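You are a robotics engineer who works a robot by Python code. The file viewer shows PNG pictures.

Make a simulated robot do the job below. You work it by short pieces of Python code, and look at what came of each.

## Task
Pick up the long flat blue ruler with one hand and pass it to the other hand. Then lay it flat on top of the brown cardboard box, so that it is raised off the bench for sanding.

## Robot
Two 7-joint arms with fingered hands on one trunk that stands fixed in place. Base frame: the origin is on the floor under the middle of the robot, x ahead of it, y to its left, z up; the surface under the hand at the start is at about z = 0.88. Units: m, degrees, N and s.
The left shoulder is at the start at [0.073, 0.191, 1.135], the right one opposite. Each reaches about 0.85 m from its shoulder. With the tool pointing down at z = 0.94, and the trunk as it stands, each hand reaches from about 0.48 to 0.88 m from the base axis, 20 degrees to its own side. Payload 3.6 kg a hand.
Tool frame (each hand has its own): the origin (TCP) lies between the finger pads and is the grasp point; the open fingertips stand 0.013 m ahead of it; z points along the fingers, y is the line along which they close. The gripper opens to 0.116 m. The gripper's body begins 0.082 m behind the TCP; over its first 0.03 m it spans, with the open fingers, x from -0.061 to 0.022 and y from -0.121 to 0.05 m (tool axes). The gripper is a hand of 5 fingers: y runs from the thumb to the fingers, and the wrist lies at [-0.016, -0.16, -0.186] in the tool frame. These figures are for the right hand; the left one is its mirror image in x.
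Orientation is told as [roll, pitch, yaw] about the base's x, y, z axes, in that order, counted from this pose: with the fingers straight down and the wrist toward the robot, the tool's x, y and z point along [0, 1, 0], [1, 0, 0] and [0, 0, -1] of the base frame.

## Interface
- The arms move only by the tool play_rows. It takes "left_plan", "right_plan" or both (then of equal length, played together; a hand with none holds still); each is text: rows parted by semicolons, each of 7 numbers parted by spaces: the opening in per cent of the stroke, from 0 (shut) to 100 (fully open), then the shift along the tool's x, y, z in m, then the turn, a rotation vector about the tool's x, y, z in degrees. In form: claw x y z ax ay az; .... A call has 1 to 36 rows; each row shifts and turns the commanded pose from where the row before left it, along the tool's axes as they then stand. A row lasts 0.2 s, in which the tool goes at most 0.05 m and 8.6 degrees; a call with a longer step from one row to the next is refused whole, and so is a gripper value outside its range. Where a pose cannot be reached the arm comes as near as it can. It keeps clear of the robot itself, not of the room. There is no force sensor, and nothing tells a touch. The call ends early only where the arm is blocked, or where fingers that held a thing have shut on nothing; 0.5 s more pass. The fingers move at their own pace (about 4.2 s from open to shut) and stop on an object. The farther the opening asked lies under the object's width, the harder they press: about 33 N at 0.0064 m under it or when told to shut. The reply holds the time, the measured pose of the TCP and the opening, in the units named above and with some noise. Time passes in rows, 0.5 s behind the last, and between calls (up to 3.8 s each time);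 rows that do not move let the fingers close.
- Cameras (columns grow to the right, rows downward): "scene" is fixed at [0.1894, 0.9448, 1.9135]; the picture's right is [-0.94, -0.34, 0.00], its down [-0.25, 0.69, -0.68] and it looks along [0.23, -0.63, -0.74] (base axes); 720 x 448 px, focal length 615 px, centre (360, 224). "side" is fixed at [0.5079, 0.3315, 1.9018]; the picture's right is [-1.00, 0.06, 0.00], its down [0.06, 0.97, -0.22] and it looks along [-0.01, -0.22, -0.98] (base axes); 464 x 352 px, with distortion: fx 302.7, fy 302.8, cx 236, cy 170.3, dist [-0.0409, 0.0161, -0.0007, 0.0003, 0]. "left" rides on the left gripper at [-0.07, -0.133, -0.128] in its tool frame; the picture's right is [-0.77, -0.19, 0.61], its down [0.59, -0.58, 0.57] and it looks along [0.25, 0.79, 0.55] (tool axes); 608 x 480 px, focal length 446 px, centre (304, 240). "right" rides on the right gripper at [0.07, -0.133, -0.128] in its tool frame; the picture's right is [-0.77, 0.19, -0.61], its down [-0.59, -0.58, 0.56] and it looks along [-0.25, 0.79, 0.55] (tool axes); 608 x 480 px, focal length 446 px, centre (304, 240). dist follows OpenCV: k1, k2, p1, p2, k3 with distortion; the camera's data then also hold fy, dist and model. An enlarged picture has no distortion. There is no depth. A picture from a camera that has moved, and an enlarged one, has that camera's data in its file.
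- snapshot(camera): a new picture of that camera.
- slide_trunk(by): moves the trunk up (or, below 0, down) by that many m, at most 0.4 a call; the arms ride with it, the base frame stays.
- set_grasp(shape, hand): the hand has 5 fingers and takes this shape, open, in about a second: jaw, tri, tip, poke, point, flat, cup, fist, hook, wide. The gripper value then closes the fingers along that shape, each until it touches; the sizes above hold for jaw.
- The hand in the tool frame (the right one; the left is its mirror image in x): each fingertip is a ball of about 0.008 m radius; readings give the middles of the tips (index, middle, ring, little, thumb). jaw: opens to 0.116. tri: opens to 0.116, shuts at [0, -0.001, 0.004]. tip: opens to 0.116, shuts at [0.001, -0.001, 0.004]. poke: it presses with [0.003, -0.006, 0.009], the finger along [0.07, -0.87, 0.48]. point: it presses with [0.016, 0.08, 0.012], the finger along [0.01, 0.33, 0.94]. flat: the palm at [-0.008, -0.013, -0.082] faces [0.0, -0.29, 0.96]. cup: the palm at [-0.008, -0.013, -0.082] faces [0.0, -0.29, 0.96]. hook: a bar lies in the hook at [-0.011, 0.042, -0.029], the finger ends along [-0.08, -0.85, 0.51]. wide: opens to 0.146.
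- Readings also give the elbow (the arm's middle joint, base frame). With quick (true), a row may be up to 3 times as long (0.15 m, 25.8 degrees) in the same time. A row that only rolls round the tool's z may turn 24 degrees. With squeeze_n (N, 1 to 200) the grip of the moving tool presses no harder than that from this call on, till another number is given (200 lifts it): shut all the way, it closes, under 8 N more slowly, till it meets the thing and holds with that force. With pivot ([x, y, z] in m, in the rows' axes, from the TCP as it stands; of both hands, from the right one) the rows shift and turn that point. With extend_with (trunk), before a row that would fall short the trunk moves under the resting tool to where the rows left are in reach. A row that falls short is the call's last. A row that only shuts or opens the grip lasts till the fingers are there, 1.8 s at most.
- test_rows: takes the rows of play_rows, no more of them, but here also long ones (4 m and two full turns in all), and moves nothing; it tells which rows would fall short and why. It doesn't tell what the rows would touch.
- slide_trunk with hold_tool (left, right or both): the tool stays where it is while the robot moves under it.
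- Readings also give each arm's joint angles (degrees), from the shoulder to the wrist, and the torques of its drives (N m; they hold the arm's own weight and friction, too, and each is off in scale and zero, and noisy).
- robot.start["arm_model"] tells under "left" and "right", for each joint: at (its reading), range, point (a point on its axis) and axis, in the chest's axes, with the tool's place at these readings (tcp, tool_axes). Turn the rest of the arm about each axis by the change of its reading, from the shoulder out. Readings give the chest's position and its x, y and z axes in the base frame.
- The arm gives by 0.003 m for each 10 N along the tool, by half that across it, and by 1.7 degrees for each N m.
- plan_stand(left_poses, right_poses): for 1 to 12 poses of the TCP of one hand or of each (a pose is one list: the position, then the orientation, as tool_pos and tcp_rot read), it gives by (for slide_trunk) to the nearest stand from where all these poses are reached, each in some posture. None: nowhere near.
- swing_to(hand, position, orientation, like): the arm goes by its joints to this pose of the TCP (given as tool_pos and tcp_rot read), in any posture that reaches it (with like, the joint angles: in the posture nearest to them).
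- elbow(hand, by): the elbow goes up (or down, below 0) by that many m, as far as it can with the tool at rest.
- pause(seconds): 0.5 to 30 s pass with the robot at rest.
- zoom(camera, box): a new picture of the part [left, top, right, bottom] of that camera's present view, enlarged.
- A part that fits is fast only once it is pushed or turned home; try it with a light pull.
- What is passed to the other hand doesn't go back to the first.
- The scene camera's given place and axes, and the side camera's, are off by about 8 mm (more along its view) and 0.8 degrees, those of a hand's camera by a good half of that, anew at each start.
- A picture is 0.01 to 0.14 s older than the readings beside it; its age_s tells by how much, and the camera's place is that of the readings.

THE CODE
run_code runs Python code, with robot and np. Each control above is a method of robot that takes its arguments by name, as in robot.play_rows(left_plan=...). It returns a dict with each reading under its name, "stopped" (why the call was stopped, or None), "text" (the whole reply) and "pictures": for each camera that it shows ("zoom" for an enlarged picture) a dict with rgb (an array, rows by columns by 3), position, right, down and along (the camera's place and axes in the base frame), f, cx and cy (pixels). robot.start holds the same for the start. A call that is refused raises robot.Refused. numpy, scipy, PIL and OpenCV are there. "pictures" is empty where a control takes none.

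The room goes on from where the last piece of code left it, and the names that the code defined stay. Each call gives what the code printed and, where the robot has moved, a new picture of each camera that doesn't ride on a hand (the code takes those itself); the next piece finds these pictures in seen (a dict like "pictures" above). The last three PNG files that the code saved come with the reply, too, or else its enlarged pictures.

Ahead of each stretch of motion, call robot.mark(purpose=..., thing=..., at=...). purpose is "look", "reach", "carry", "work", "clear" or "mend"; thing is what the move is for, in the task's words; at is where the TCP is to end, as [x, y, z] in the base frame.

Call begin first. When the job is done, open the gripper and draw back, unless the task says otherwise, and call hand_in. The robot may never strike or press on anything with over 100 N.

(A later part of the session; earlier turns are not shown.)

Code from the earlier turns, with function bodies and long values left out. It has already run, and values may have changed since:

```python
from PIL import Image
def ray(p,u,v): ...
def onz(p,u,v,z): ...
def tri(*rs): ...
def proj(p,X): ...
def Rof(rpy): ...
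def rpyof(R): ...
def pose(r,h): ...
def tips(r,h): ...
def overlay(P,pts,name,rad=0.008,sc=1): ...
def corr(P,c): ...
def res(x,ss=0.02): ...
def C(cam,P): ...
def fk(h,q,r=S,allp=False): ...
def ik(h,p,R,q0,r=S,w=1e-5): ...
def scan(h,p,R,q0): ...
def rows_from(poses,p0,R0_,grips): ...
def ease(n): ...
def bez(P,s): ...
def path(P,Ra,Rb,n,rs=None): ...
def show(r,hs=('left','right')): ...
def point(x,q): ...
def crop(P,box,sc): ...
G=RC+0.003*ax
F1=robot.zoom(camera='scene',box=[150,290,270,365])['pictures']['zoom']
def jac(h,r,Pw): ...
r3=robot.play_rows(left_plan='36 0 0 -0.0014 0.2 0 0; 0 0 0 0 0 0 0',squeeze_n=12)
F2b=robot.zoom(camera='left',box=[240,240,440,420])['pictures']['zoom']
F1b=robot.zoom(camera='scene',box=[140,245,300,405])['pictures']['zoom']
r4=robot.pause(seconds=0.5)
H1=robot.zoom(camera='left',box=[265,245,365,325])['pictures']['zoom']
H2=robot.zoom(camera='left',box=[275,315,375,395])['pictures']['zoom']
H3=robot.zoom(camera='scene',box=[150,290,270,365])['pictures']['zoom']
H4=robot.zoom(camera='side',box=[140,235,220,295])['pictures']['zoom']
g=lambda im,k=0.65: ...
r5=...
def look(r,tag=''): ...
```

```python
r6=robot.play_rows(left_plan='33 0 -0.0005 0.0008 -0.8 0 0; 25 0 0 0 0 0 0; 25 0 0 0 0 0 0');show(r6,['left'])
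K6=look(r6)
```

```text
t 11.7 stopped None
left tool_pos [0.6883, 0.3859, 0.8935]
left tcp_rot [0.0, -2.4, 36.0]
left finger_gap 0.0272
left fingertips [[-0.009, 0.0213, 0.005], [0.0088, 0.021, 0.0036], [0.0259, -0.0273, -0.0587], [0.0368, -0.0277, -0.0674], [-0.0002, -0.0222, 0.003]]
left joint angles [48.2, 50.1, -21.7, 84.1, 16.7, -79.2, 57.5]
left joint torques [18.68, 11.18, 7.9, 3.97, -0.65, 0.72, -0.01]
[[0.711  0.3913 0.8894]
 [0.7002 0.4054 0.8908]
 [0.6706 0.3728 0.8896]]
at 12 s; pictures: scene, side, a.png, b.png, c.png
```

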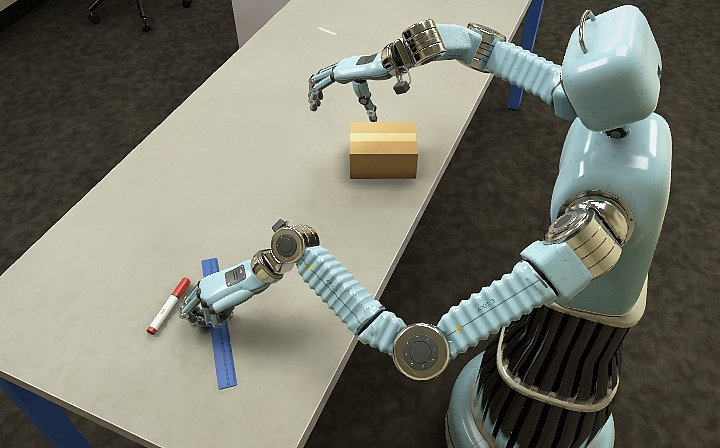

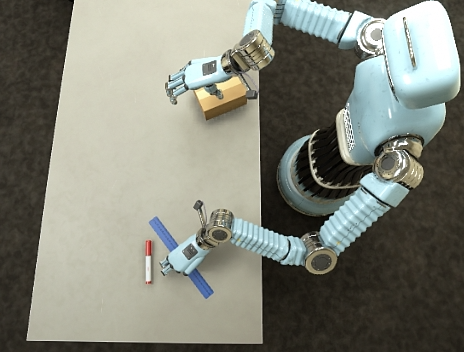

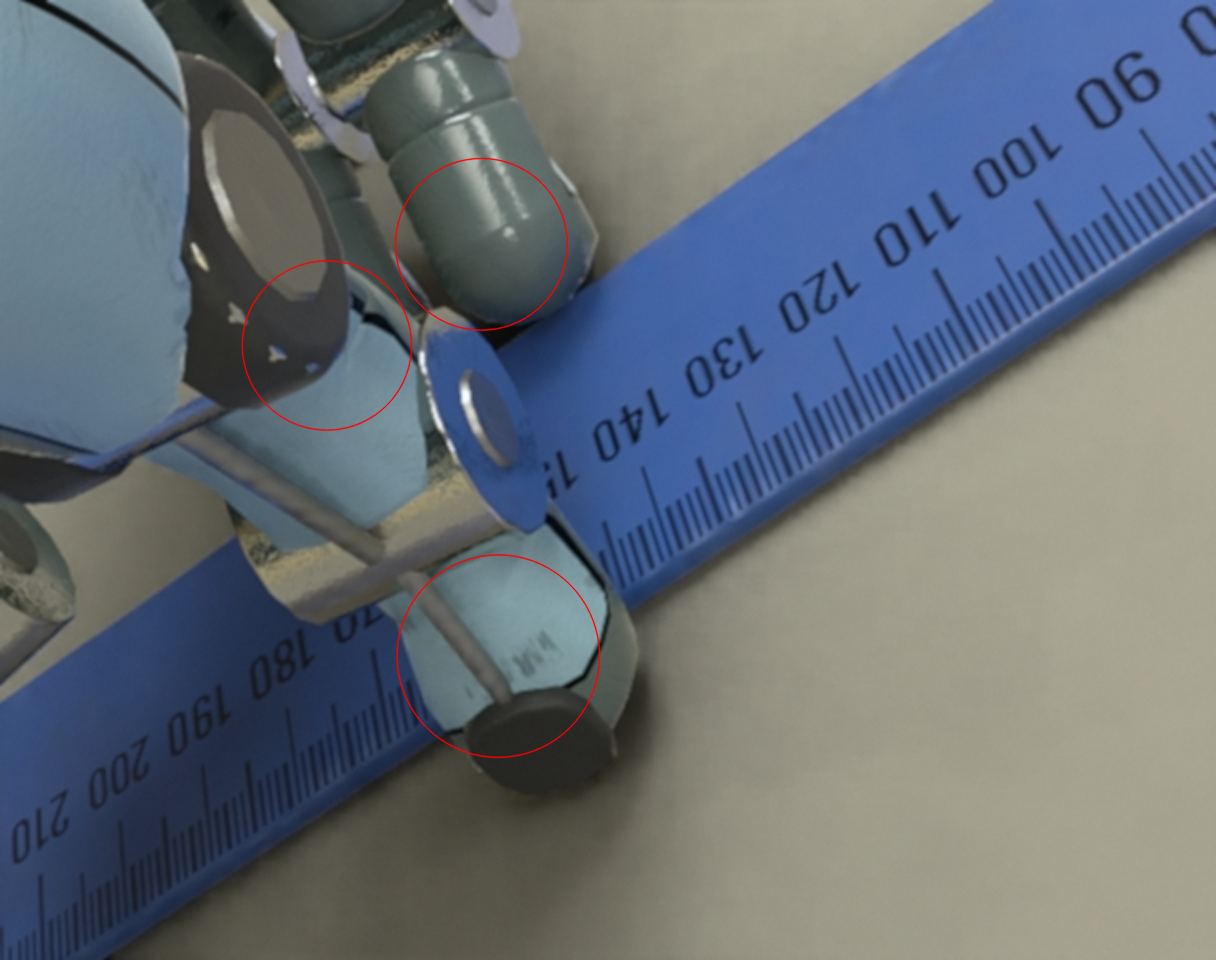

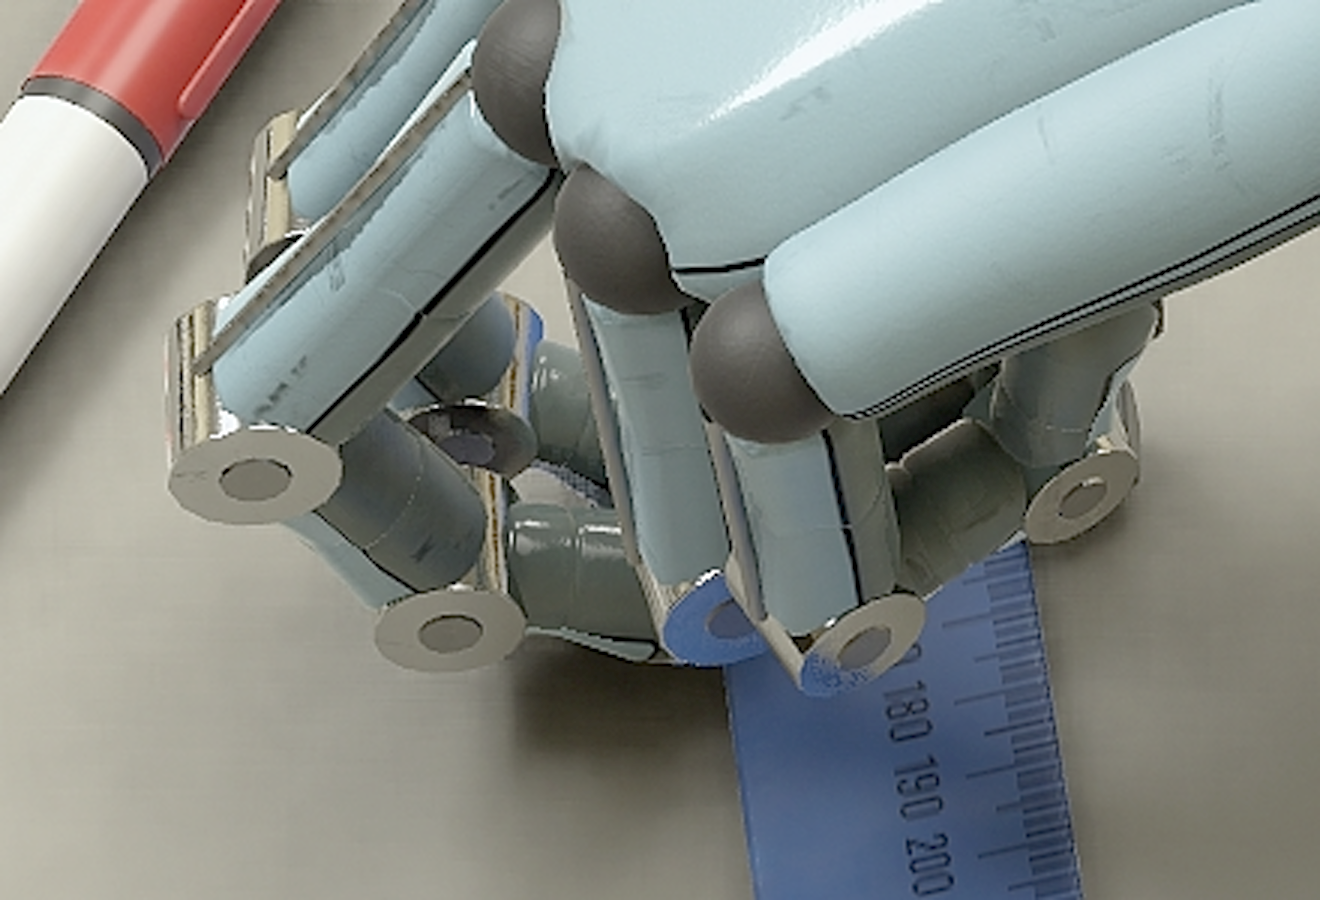

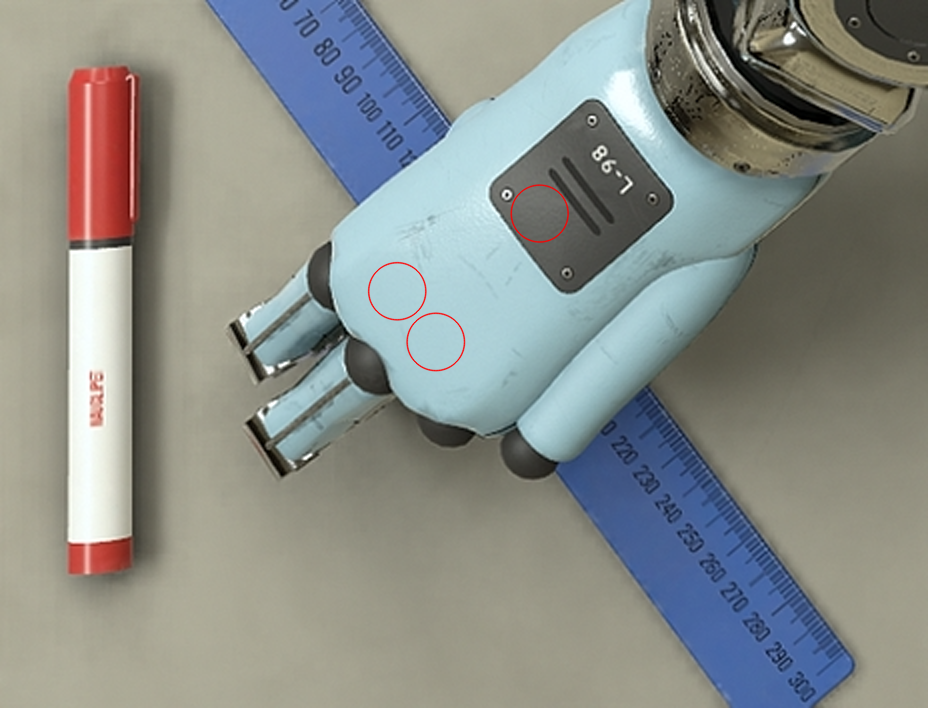

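```python
r7=robot.play_rows(left_plan='21.5 0 0 0 0 0 0; 21.5 0 0 0 0 0 0');show(r7,['left'])
K7=look(r7)
```

```text
t 12.6 stopped None
left tool_pos [0.6885, 0.3851, 0.8938]
left tcp_rot [0.0, -2.5, 35.9]
left finger_gap 0.0238
left fingertips [[-0.0099, 0.0192, 0.0049], [0.0099, 0.0199, 0.0056], [0.0259, -0.0273, -0.0587], [0.0381, -0.0282, -0.0675], [0.0003, -0.0198, 0.0033]]
left joint angles [48.2, 50.1, -21.6, 84.1, 16.7, -79.2, 57.5]
left joint torques [18.09, 11.12, 7.45, 4.05, -0.37, 0.29, -0.03]
[[0.71   0.3885 0.8897]
 [0.699  0.4049 0.8891]
 [0.6724 0.3738 0.8896]]
at 13 s; pictures: scene, side, a.png, b.png, c.png
```

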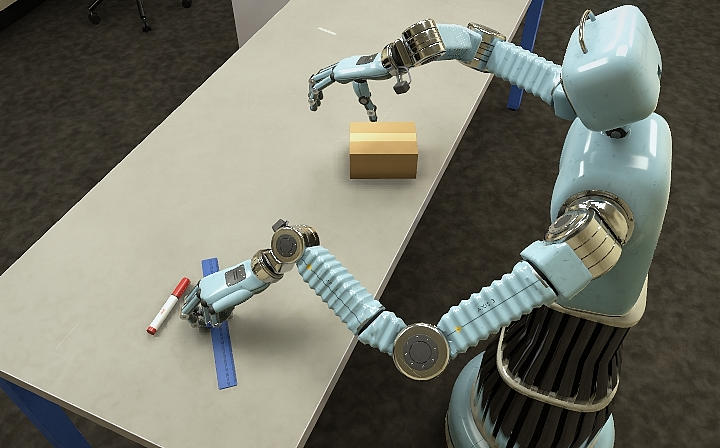

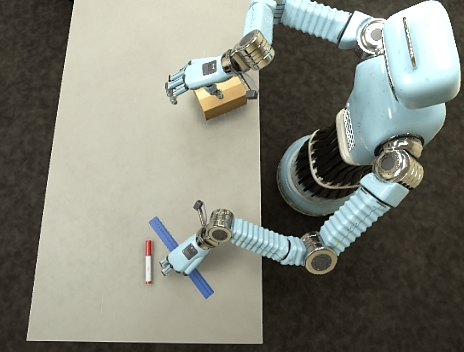

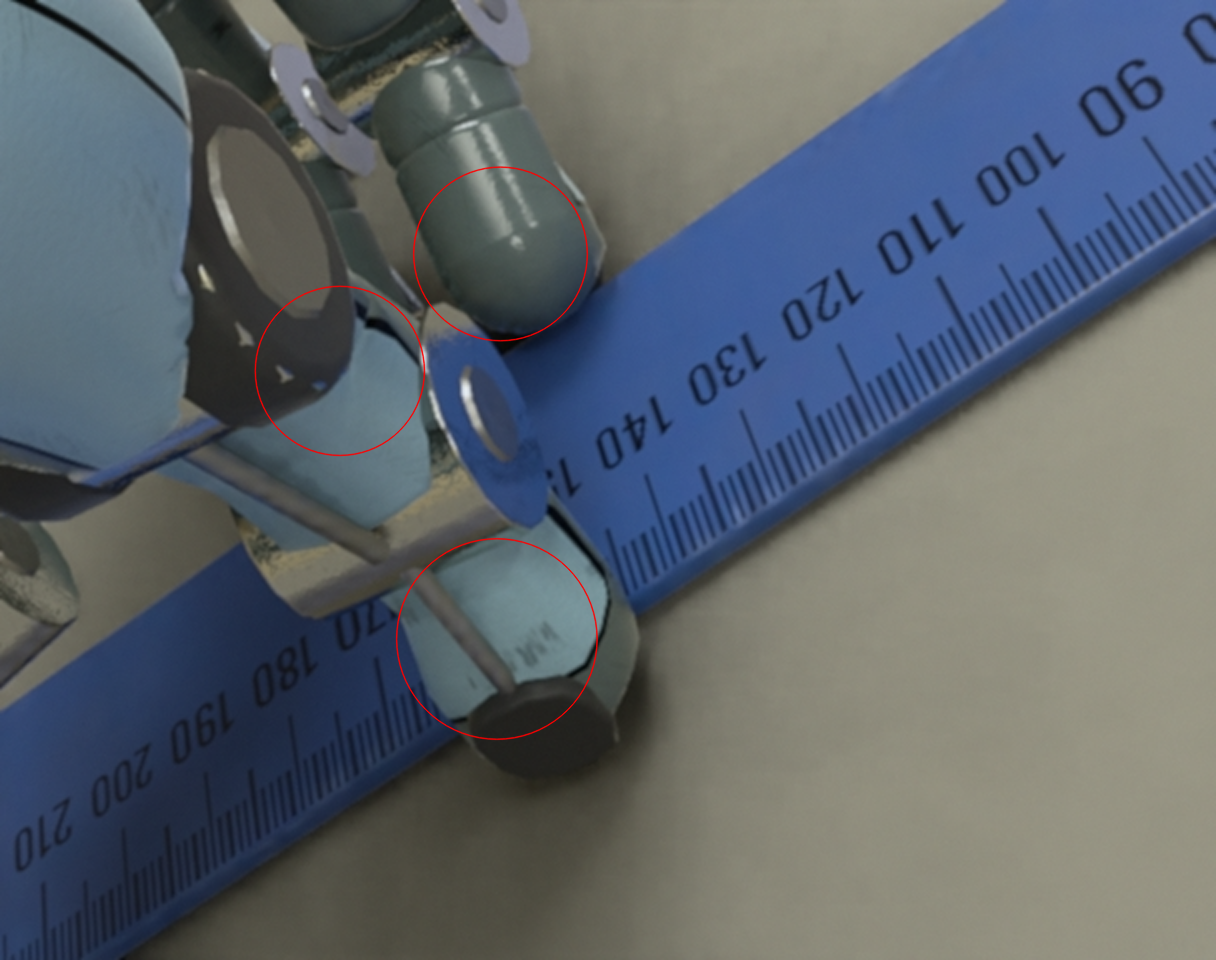

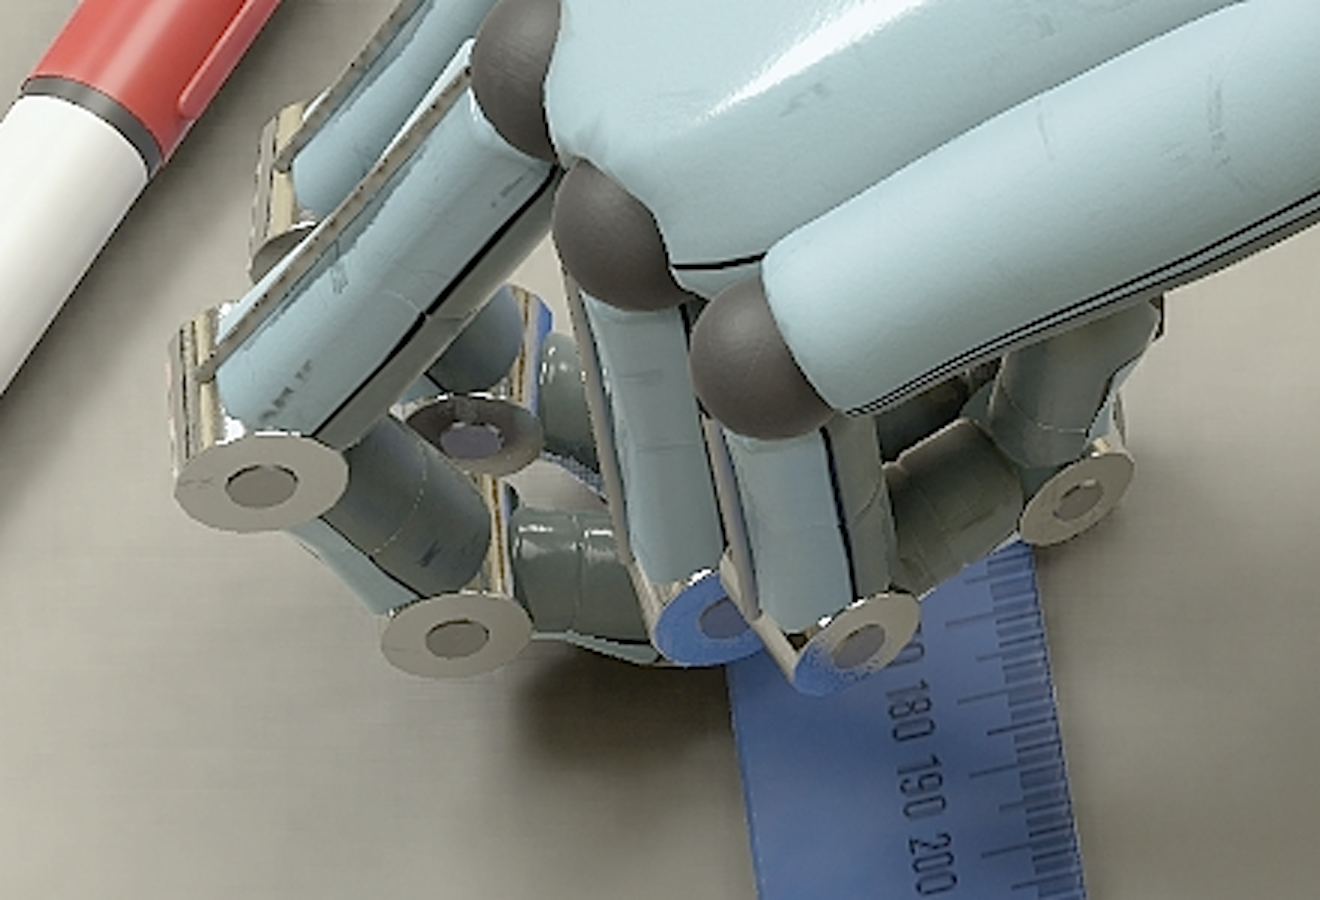

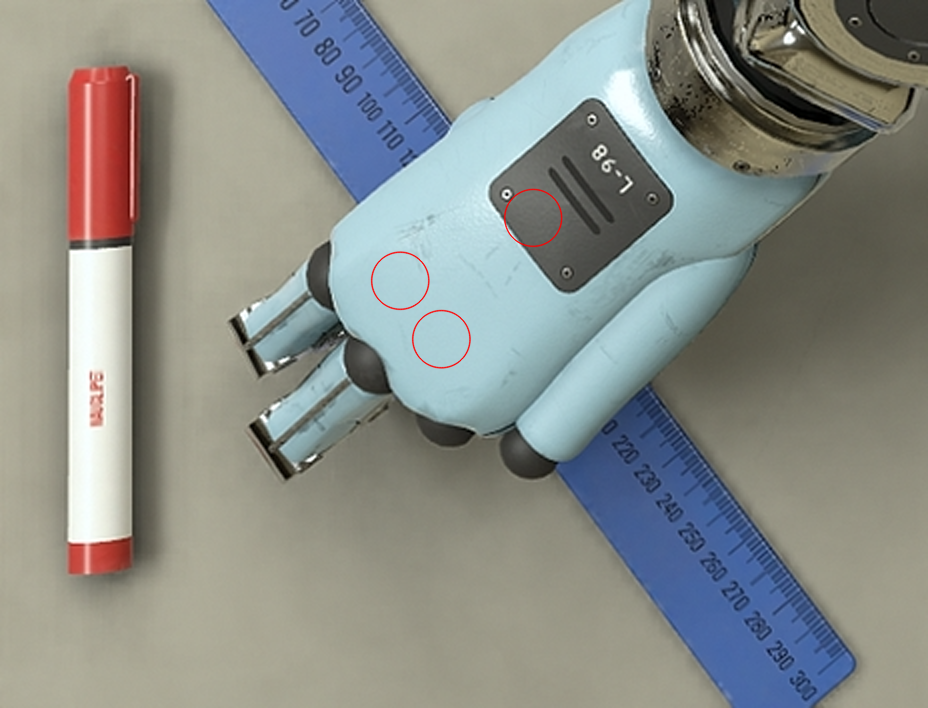

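```python
robot.mark(purpose='carry',thing='long flat blue ruler',at=[0.688,0.385,0.908])
p0,R0_=pose(r7,'left');n=6
ps=path([p0,p0+[0,0,0.016]],R0_,R0_,n)
r8=robot.play_rows(left_plan=rows_from(ps,p0,R0_,[21.5]*n));show(r8,['left'])
K8=look(r8)
```

```text
t 14.3 stopped None
left tool_pos [0.6886, 0.3849, 0.908]
left tcp_rot [0.0, -2.3, 35.9]
left finger_gap 0.0263
left fingertips [[-0.0103, 0.0199, 0.0041], [0.0099, 0.0199, 0.0056], [0.025, -0.0274, -0.0523], [0.0372, -0.0292, -0.0601], [0.0002, -0.0191, 0.0034]]
left joint angles [49.5, 51.6, -22.1, 85.3, 18.5, -80.9, 57.6]
left joint torques [21.11, 13.13, 9.82, 4.41, -1.06, 0.97, 0.01]
[[0.7109 0.3883 0.9047]
 [0.6991 0.4047 0.9032]
 [0.6731 0.374  0.9038]]
at 14 s; pictures: scene, side, a.png, b.png, c.png
```

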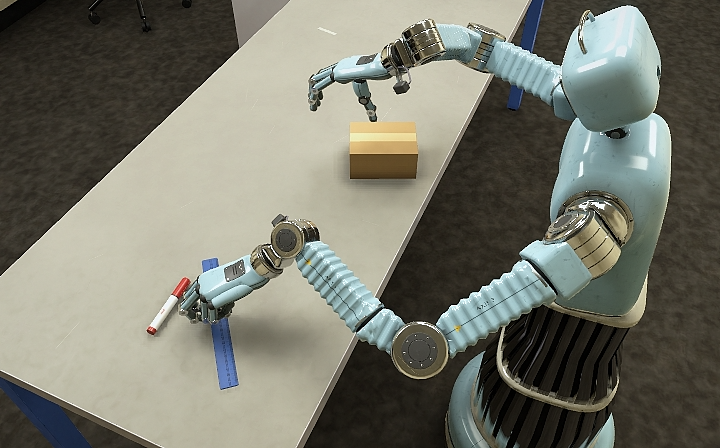

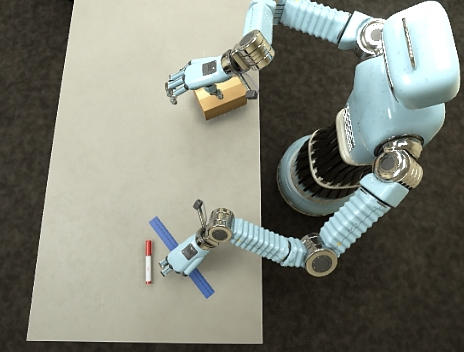

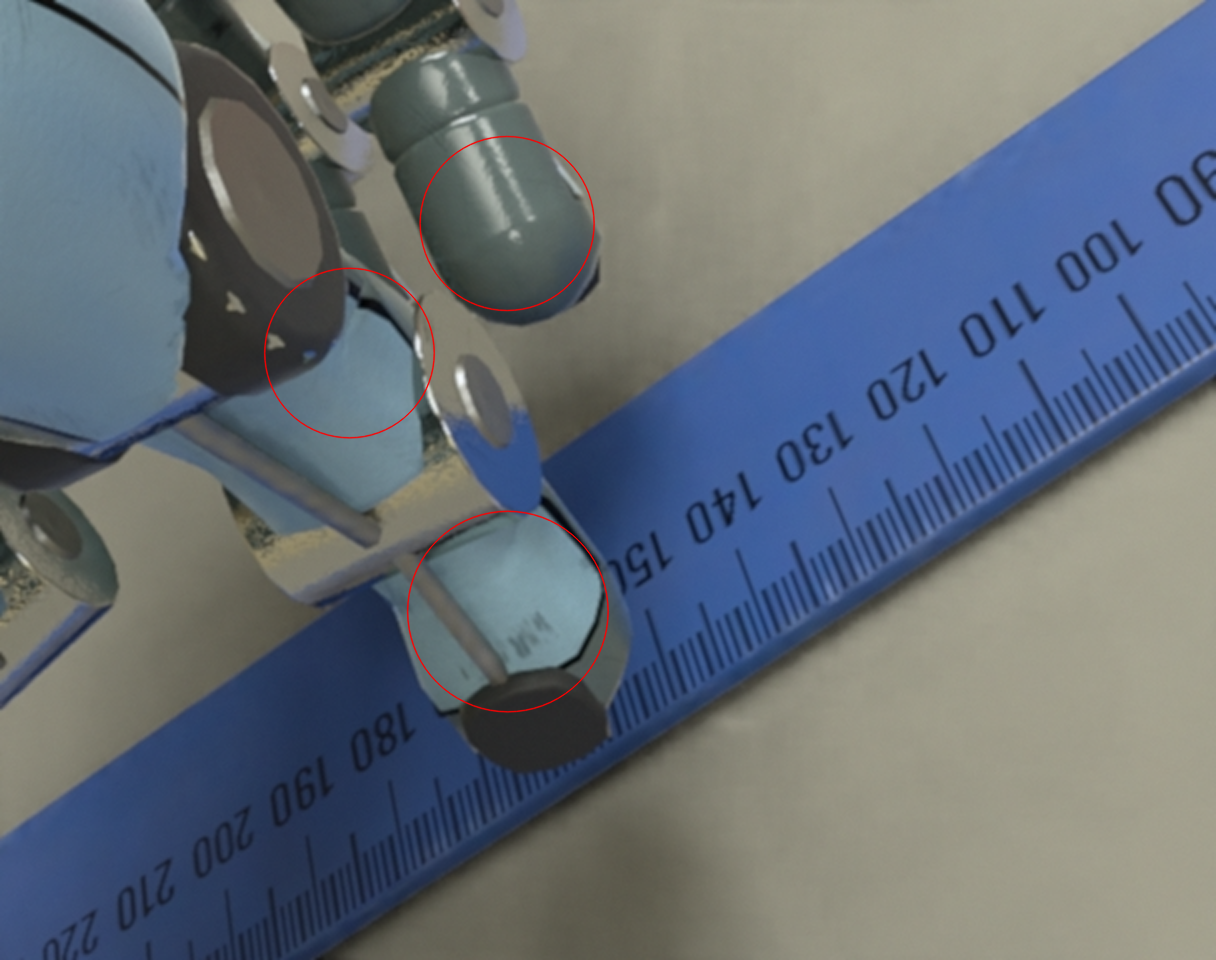

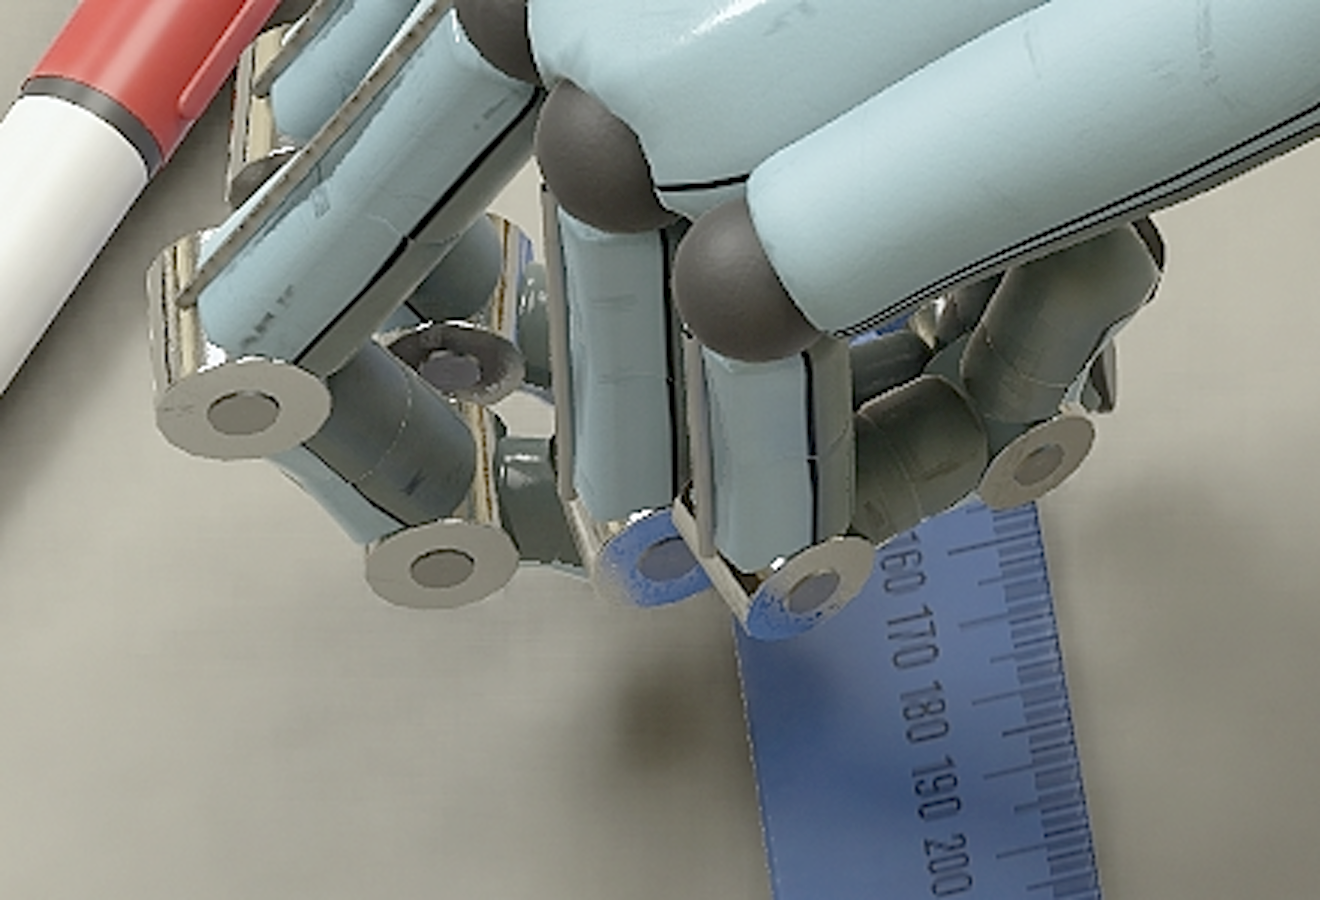

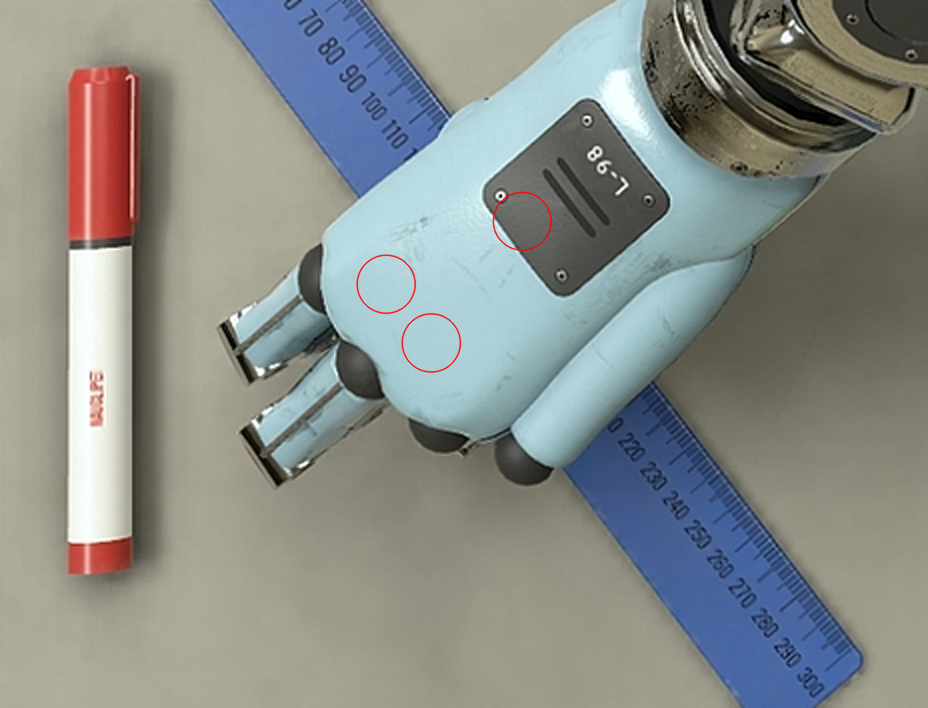

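```python
M1=robot.zoom(camera='side',box=[130,245,275,352])['pictures']['zoom']
M2=robot.zoom(camera='scene',box=[0,240,335,448])['pictures']['zoom']
M3=robot.snapshot(camera='left')['pictures']['left']
overlay(M1,[],'a.png',sc=2);overlay(M2,[],'b.png',sc=2);overlay(M3,[],'c.png',sc=2)
```

```text
at 14 s; pictures: a.png, b.png, c.png
```

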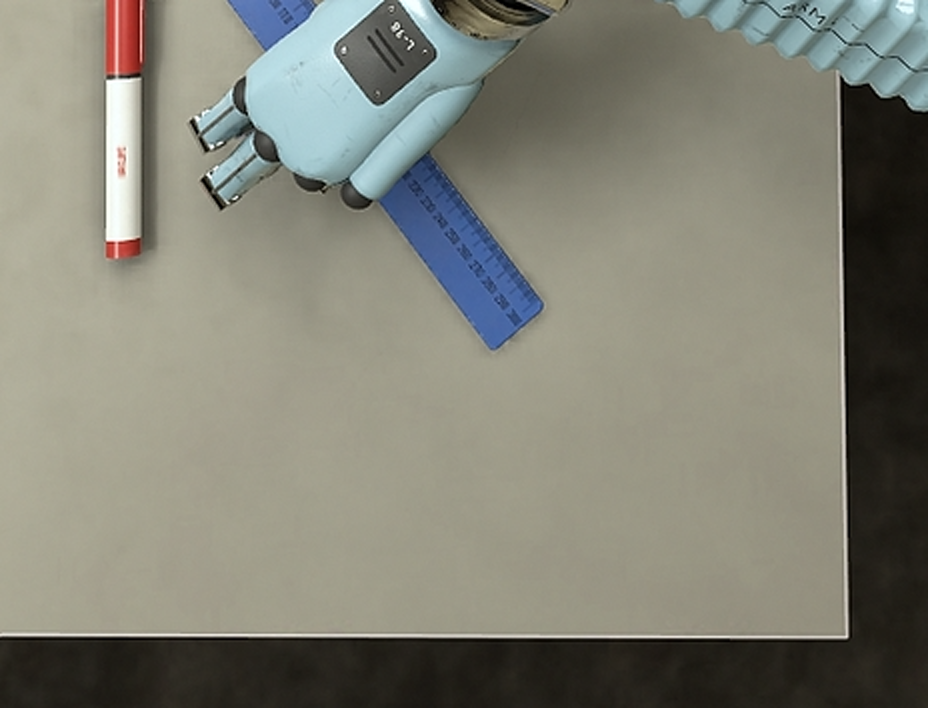

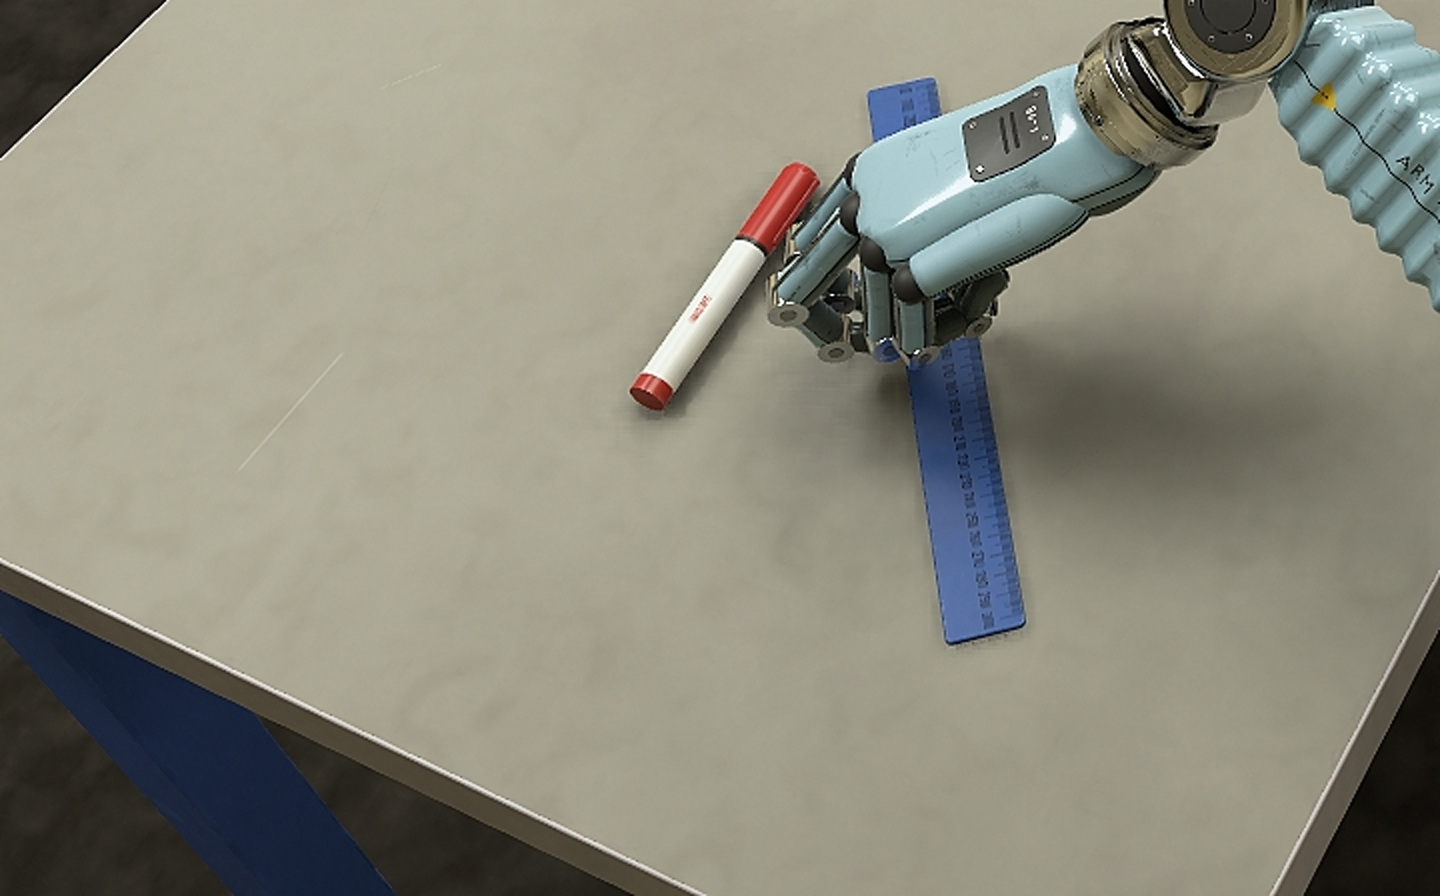

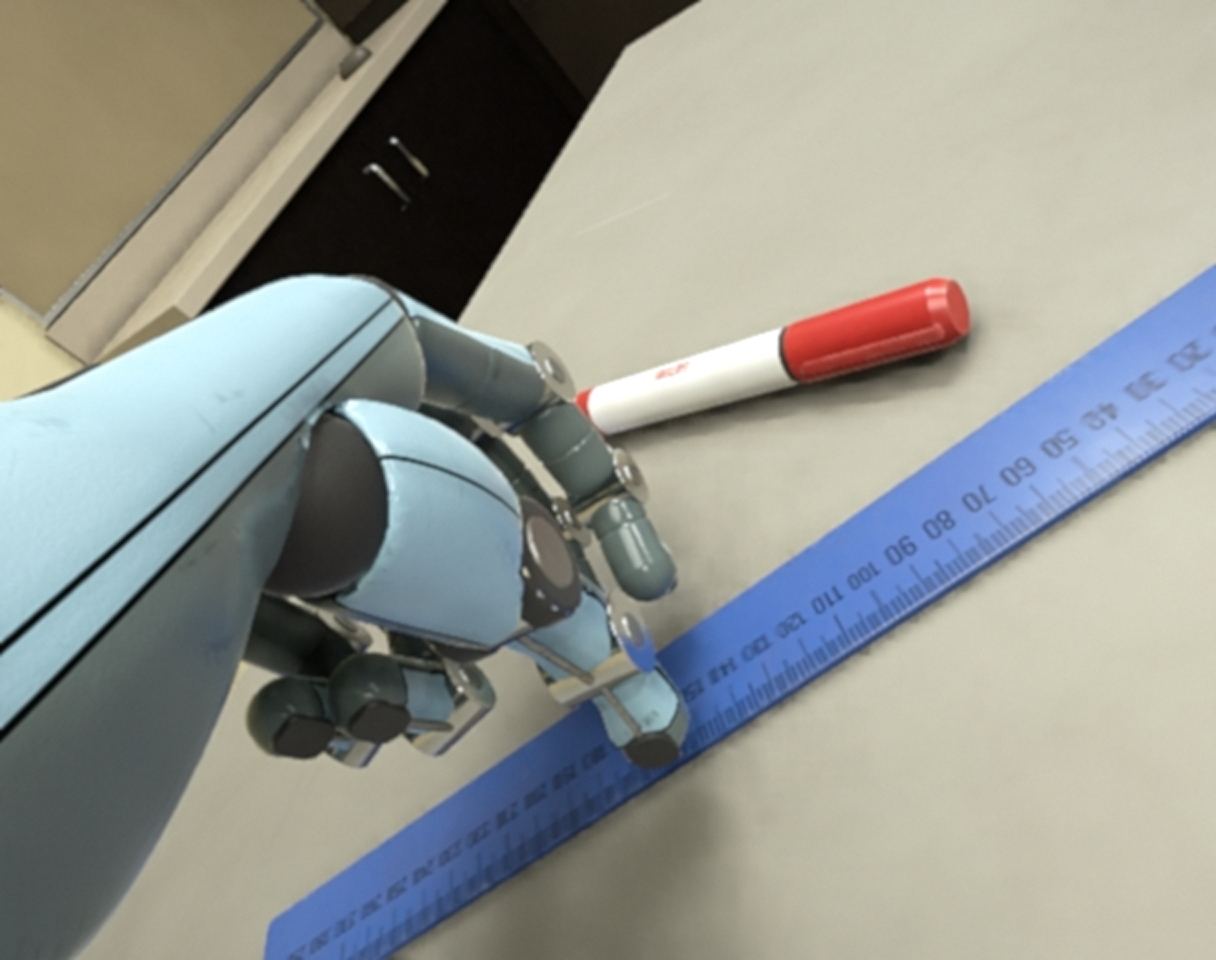

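```python
for uv in [(0,636),(849,638),(840,75)]: print('side',onz(C('side',M1),uv[0]/2,uv[1]/2,.878))
for uv in [(0,561),(700,896),(1276,896),(1440,576)]: print('scene',onz(C('scene',M2),uv[0]/2,uv[1]/2,.878))
cs3=np.array([onz(C('scene',M2),u/2,v/2,.8816) for u,v in [(866,90),(935,77),(1027,625),(947,643)]]);print(cs3,cs3.mean(0))
d=cs3[2]+cs3[3]-cs3[0]-cs3[1];print(np.degrees(np.arctan2(d[1],d[0])))
for h,p,y in [('left',[.50,.72,.886],36),('left',[.55,.72,.886],36),('left',[.55,.72,.886],20),('left',[.36,.5,.886],50),('left',[.36,.55,.886],60),('left',[.37,.48,.886],70)]:
    print(h,p,y);scan(h,np.array(p),Rof([0,0,y]),np.array(r8[h+'_joint angles']))
```

```text
side [0.8572 0.633  0.878 ]
side [0.4449 0.66   0.878 ]
side [0.4278 0.3966 0.878 ]
scene [1.017  0.6228 0.878 ]
scene [0.6519 0.6464 0.878 ]
scene [0.438  0.5683 0.878 ]
scene [0.4287 0.4157 0.878 ]
[[0.795  0.2663 0.8816]
 [0.7668 0.2471 0.8816]
 [0.5838 0.4989 0.8816]
 [0.6116 0.5179 0.8816]] [0.6893 0.3826 0.8816]
126.05521386635925
left [0.5, 0.72, 0.886] 36
    [ 53. 101. -80.  67.  96. -17.  28.] [0.138  0.4952 1.1882]
    [ 41. 100. -65.  67.  93. -19.  28.] [0.1324 0.4975 1.1798]
    [ 30.  99. -50.  66.  89. -22.  28.] [0.1264 0.4998 1.1694]
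    [ 20.  96. -35.  66.  85. -26.  27.] [0.1198 0.5021 1.1554]
    [ 12.  92. -20.  65.  79. -31.  26.] [0.1127 0.5039 1.1348]
    [  9.  86.  -5.  65.  71. -38.  23.] [0.1071 0.5034 1.1039]
    [  9.  76.  10.  65.  60. -47.  16.] [0.1093 0.4964 1.0612]
    [ 15.  65.  25.  65.  47. -57.   7.] [0.1272 0.4784 1.0144]
    [ 23.  54.  40.  66.  33. -66.  -5.] [0.1628 0.4503 0.978 ]
left [0.55, 0.72, 0.886] 36
    [ 59.  92. -80.  54. 100. -23.  20.] [0.1813 0.4869 1.1613]
    [ 50.  91. -65.  54.  93. -26.  21.] [0.1749 0.4897 1.1485]
    [ 42.  89. -50.  54.  87. -30.  21.] [0.1695 0.4916 1.1337]
    [ 35.  86. -35.  53.  79. -34.  19.] [0.1653 0.4922 1.1157]
    [ 30.  81. -20.  53.  71. -40.  17.] [0.1633 0.4906 1.0938]
    [ 27.  75.  -5.  53.  61. -46.  13.] [0.1658 0.4852 1.0678]
    [ 28.  68.  10.  53.  50. -52.   7.] [0.1752 0.4742 1.0397]
    [ 31.  60.  25.  53.  37. -58.  -0.] [0.1937 0.4568 1.0143]
    [ 37.  53.  40.  53.  24. -63. -10.] [0.2206 0.4342 0.9976]
left [0.55, 0.72, 0.886] 20
    [ 57.  88. -80.  39. 149. -30. -40.] [0.1946 0.4828 1.1429]
    [ 50.  87. -65.  39. 137. -32. -35.] [0.1892 0.4849 1.1323]
    [ 44.  85. -50.  38. 124. -35. -31.] [0.185  0.486  1.1202]
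    [ 39.  82. -35.  38. 112. -38. -28.] [0.1825 0.4858 1.1065]
    [ 36.  79. -20.  38.  99. -42. -26.] [0.1823 0.4839 1.0911]
    [ 34.  74.  -5.  38.  85. -47. -26.] [0.1854 0.4798 1.0746]
    [ 34.  69.  10.  38.  71. -52. -27.] [0.1928 0.4729 1.0581]
    [ 37.  64.  25.  38.  56. -58. -30.] [0.2051 0.463  1.0437]
    [ 41.  59.  40.  38.  41. -62. -35.] [0.2223 0.4506 1.0341]
left [0.36, 0.5, 0.886] 50
    [ 49. 123. -80. 139.  25. -58. 122.] [0.0536 0.4734 1.2722]
    [ 32. 125. -65. 139.  25. -56. 127.] [0.0668 0.4663 1.2868]
    [ 14. 128. -50. 138.  24. -53. 133.] [0.0859 0.4541 1.3051]
    [ -7. 136. -35. 137.  19. -48. 148.] [0.128  0.4227 1.335 ]
    [   1.   26.   40.  137.   10. -101.   26.] [0.0523 0.3497 0.8594]
left [0.36, 0.55, 0.886] 60
    [ 50. 122. -80. 131.  32. -59. 121.] [0.0587 0.4766 1.2663]
    [ 33. 123. -65. 131.  33. -57. 125.] [0.0701 0.4704 1.2793]
    [ 15. 126. -50. 130.  33. -54. 131.] [0.0864 0.4601 1.2958]
    [ -6. 133. -35. 129.  31. -48. 142.] [0.1224 0.434  1.3234]
    [   2.   32.   40.  129.    6. -101.   33.] [0.0596 0.3738 0.8745]
left [0.37, 0.48, 0.886] 70
    [ 61. 109. -80. 138.  41. -86. 130.] [0.1094 0.4913 1.2243]
    [ 47. 109. -65. 138.  42. -86. 129.] [0.1085 0.4917 1.2227]
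    [ 33. 109. -50. 137.  43. -87. 129.] [0.1073 0.4922 1.2207]
    [ 19. 108. -35. 136.  43. -87. 128.] [0.1055 0.493  1.2175]
    [  5. 107. -20. 135.  43. -88. 127.] [0.1021 0.4949 1.2105]
    [ -7. 101.  -5. 135.  41. -93. 122.] [0.09   0.5022 1.1807]
    [  -4.   67.   10.  135.   22. -112.   90.] [0.0592 0.4829 1.0096]
    [   9.   27.   25.  136.  -13. -116.   43.] [0.1036 0.3463 0.86  ]
    [  23.    4.   40.  137.  -32. -104.   13.] [0.1731 0.2229 0.8376]
at 14 s; pictures: none, as the robot has not moved
```

```python
def U(deg): return np.array([np.cos(np.radians(deg)),np.sin(np.radians(deg)),0])
RC3=cs3.mean(0)+0.0005*U(36)
Cend=np.array([0.555,0.627,0]);hend=112
Pa=RC3-0.008*U(126);Pa[2]=0.8942
Pb=Cend-0.008*U(hend);Pb[2]=0.8942
Ra=Rof([0,-2.2,36]);Rb=Rof([0,-2.2,hend-90])
p0,R0_=pose(r8,'left')
ps1=path([p0,[Pa[0],Pa[1],0.905],Pa],R0_,Ra,5);ps2=path([Pa,Pb],Ra,Rb,16)
print(robot.test_rows(left_plan=rows_from(ps1+ps2,p0,R0_,[18]*21))['text'])
robot.mark(purpose='mend',thing='long flat blue ruler',at=Pa.round(4).tolist())
r9=robot.play_rows(left_plan=rows_from(ps1,p0,R0_,[18]*5));show(r9,['left'])
K9=look(r9)
```

```text
every row is in reach
left fingertips at the last pose, as now bent (base frame): [[0.581, 0.618, 0.89], [0.573, 0.637, 0.89], [0.522, 0.632, 0.945], [0.515, 0.642, 0.953], [0.54, 0.613, 0.89]]
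t 15.5 stopped None
left tool_pos [0.6953, 0.3771, 0.8952]
left tcp_rot [0.0, -2.4, 35.9]
left finger_gap 0.0157
left fingertips [[-0.0096, 0.0178, 0.0053], [0.0102, 0.0178, 0.0049], [0.0249, -0.027, -0.0509], [0.0372, -0.0292, -0.0601], [-0.0006, -0.02, 0.0052]]
left joint angles [50.0, 49.6, -23.2, 83.1, 16.8, -79.6, 58.3]
left joint torques [18.56, 10.66, 7.96, 3.63, -0.72, 0.76, -0.02]
[[0.7155 0.3799 0.8907]
 [0.7039 0.3959 0.891 ]
 [0.6796 0.365  0.8892]]
at 16 s; pictures: scene, side, a.png, b.png, c.png
```

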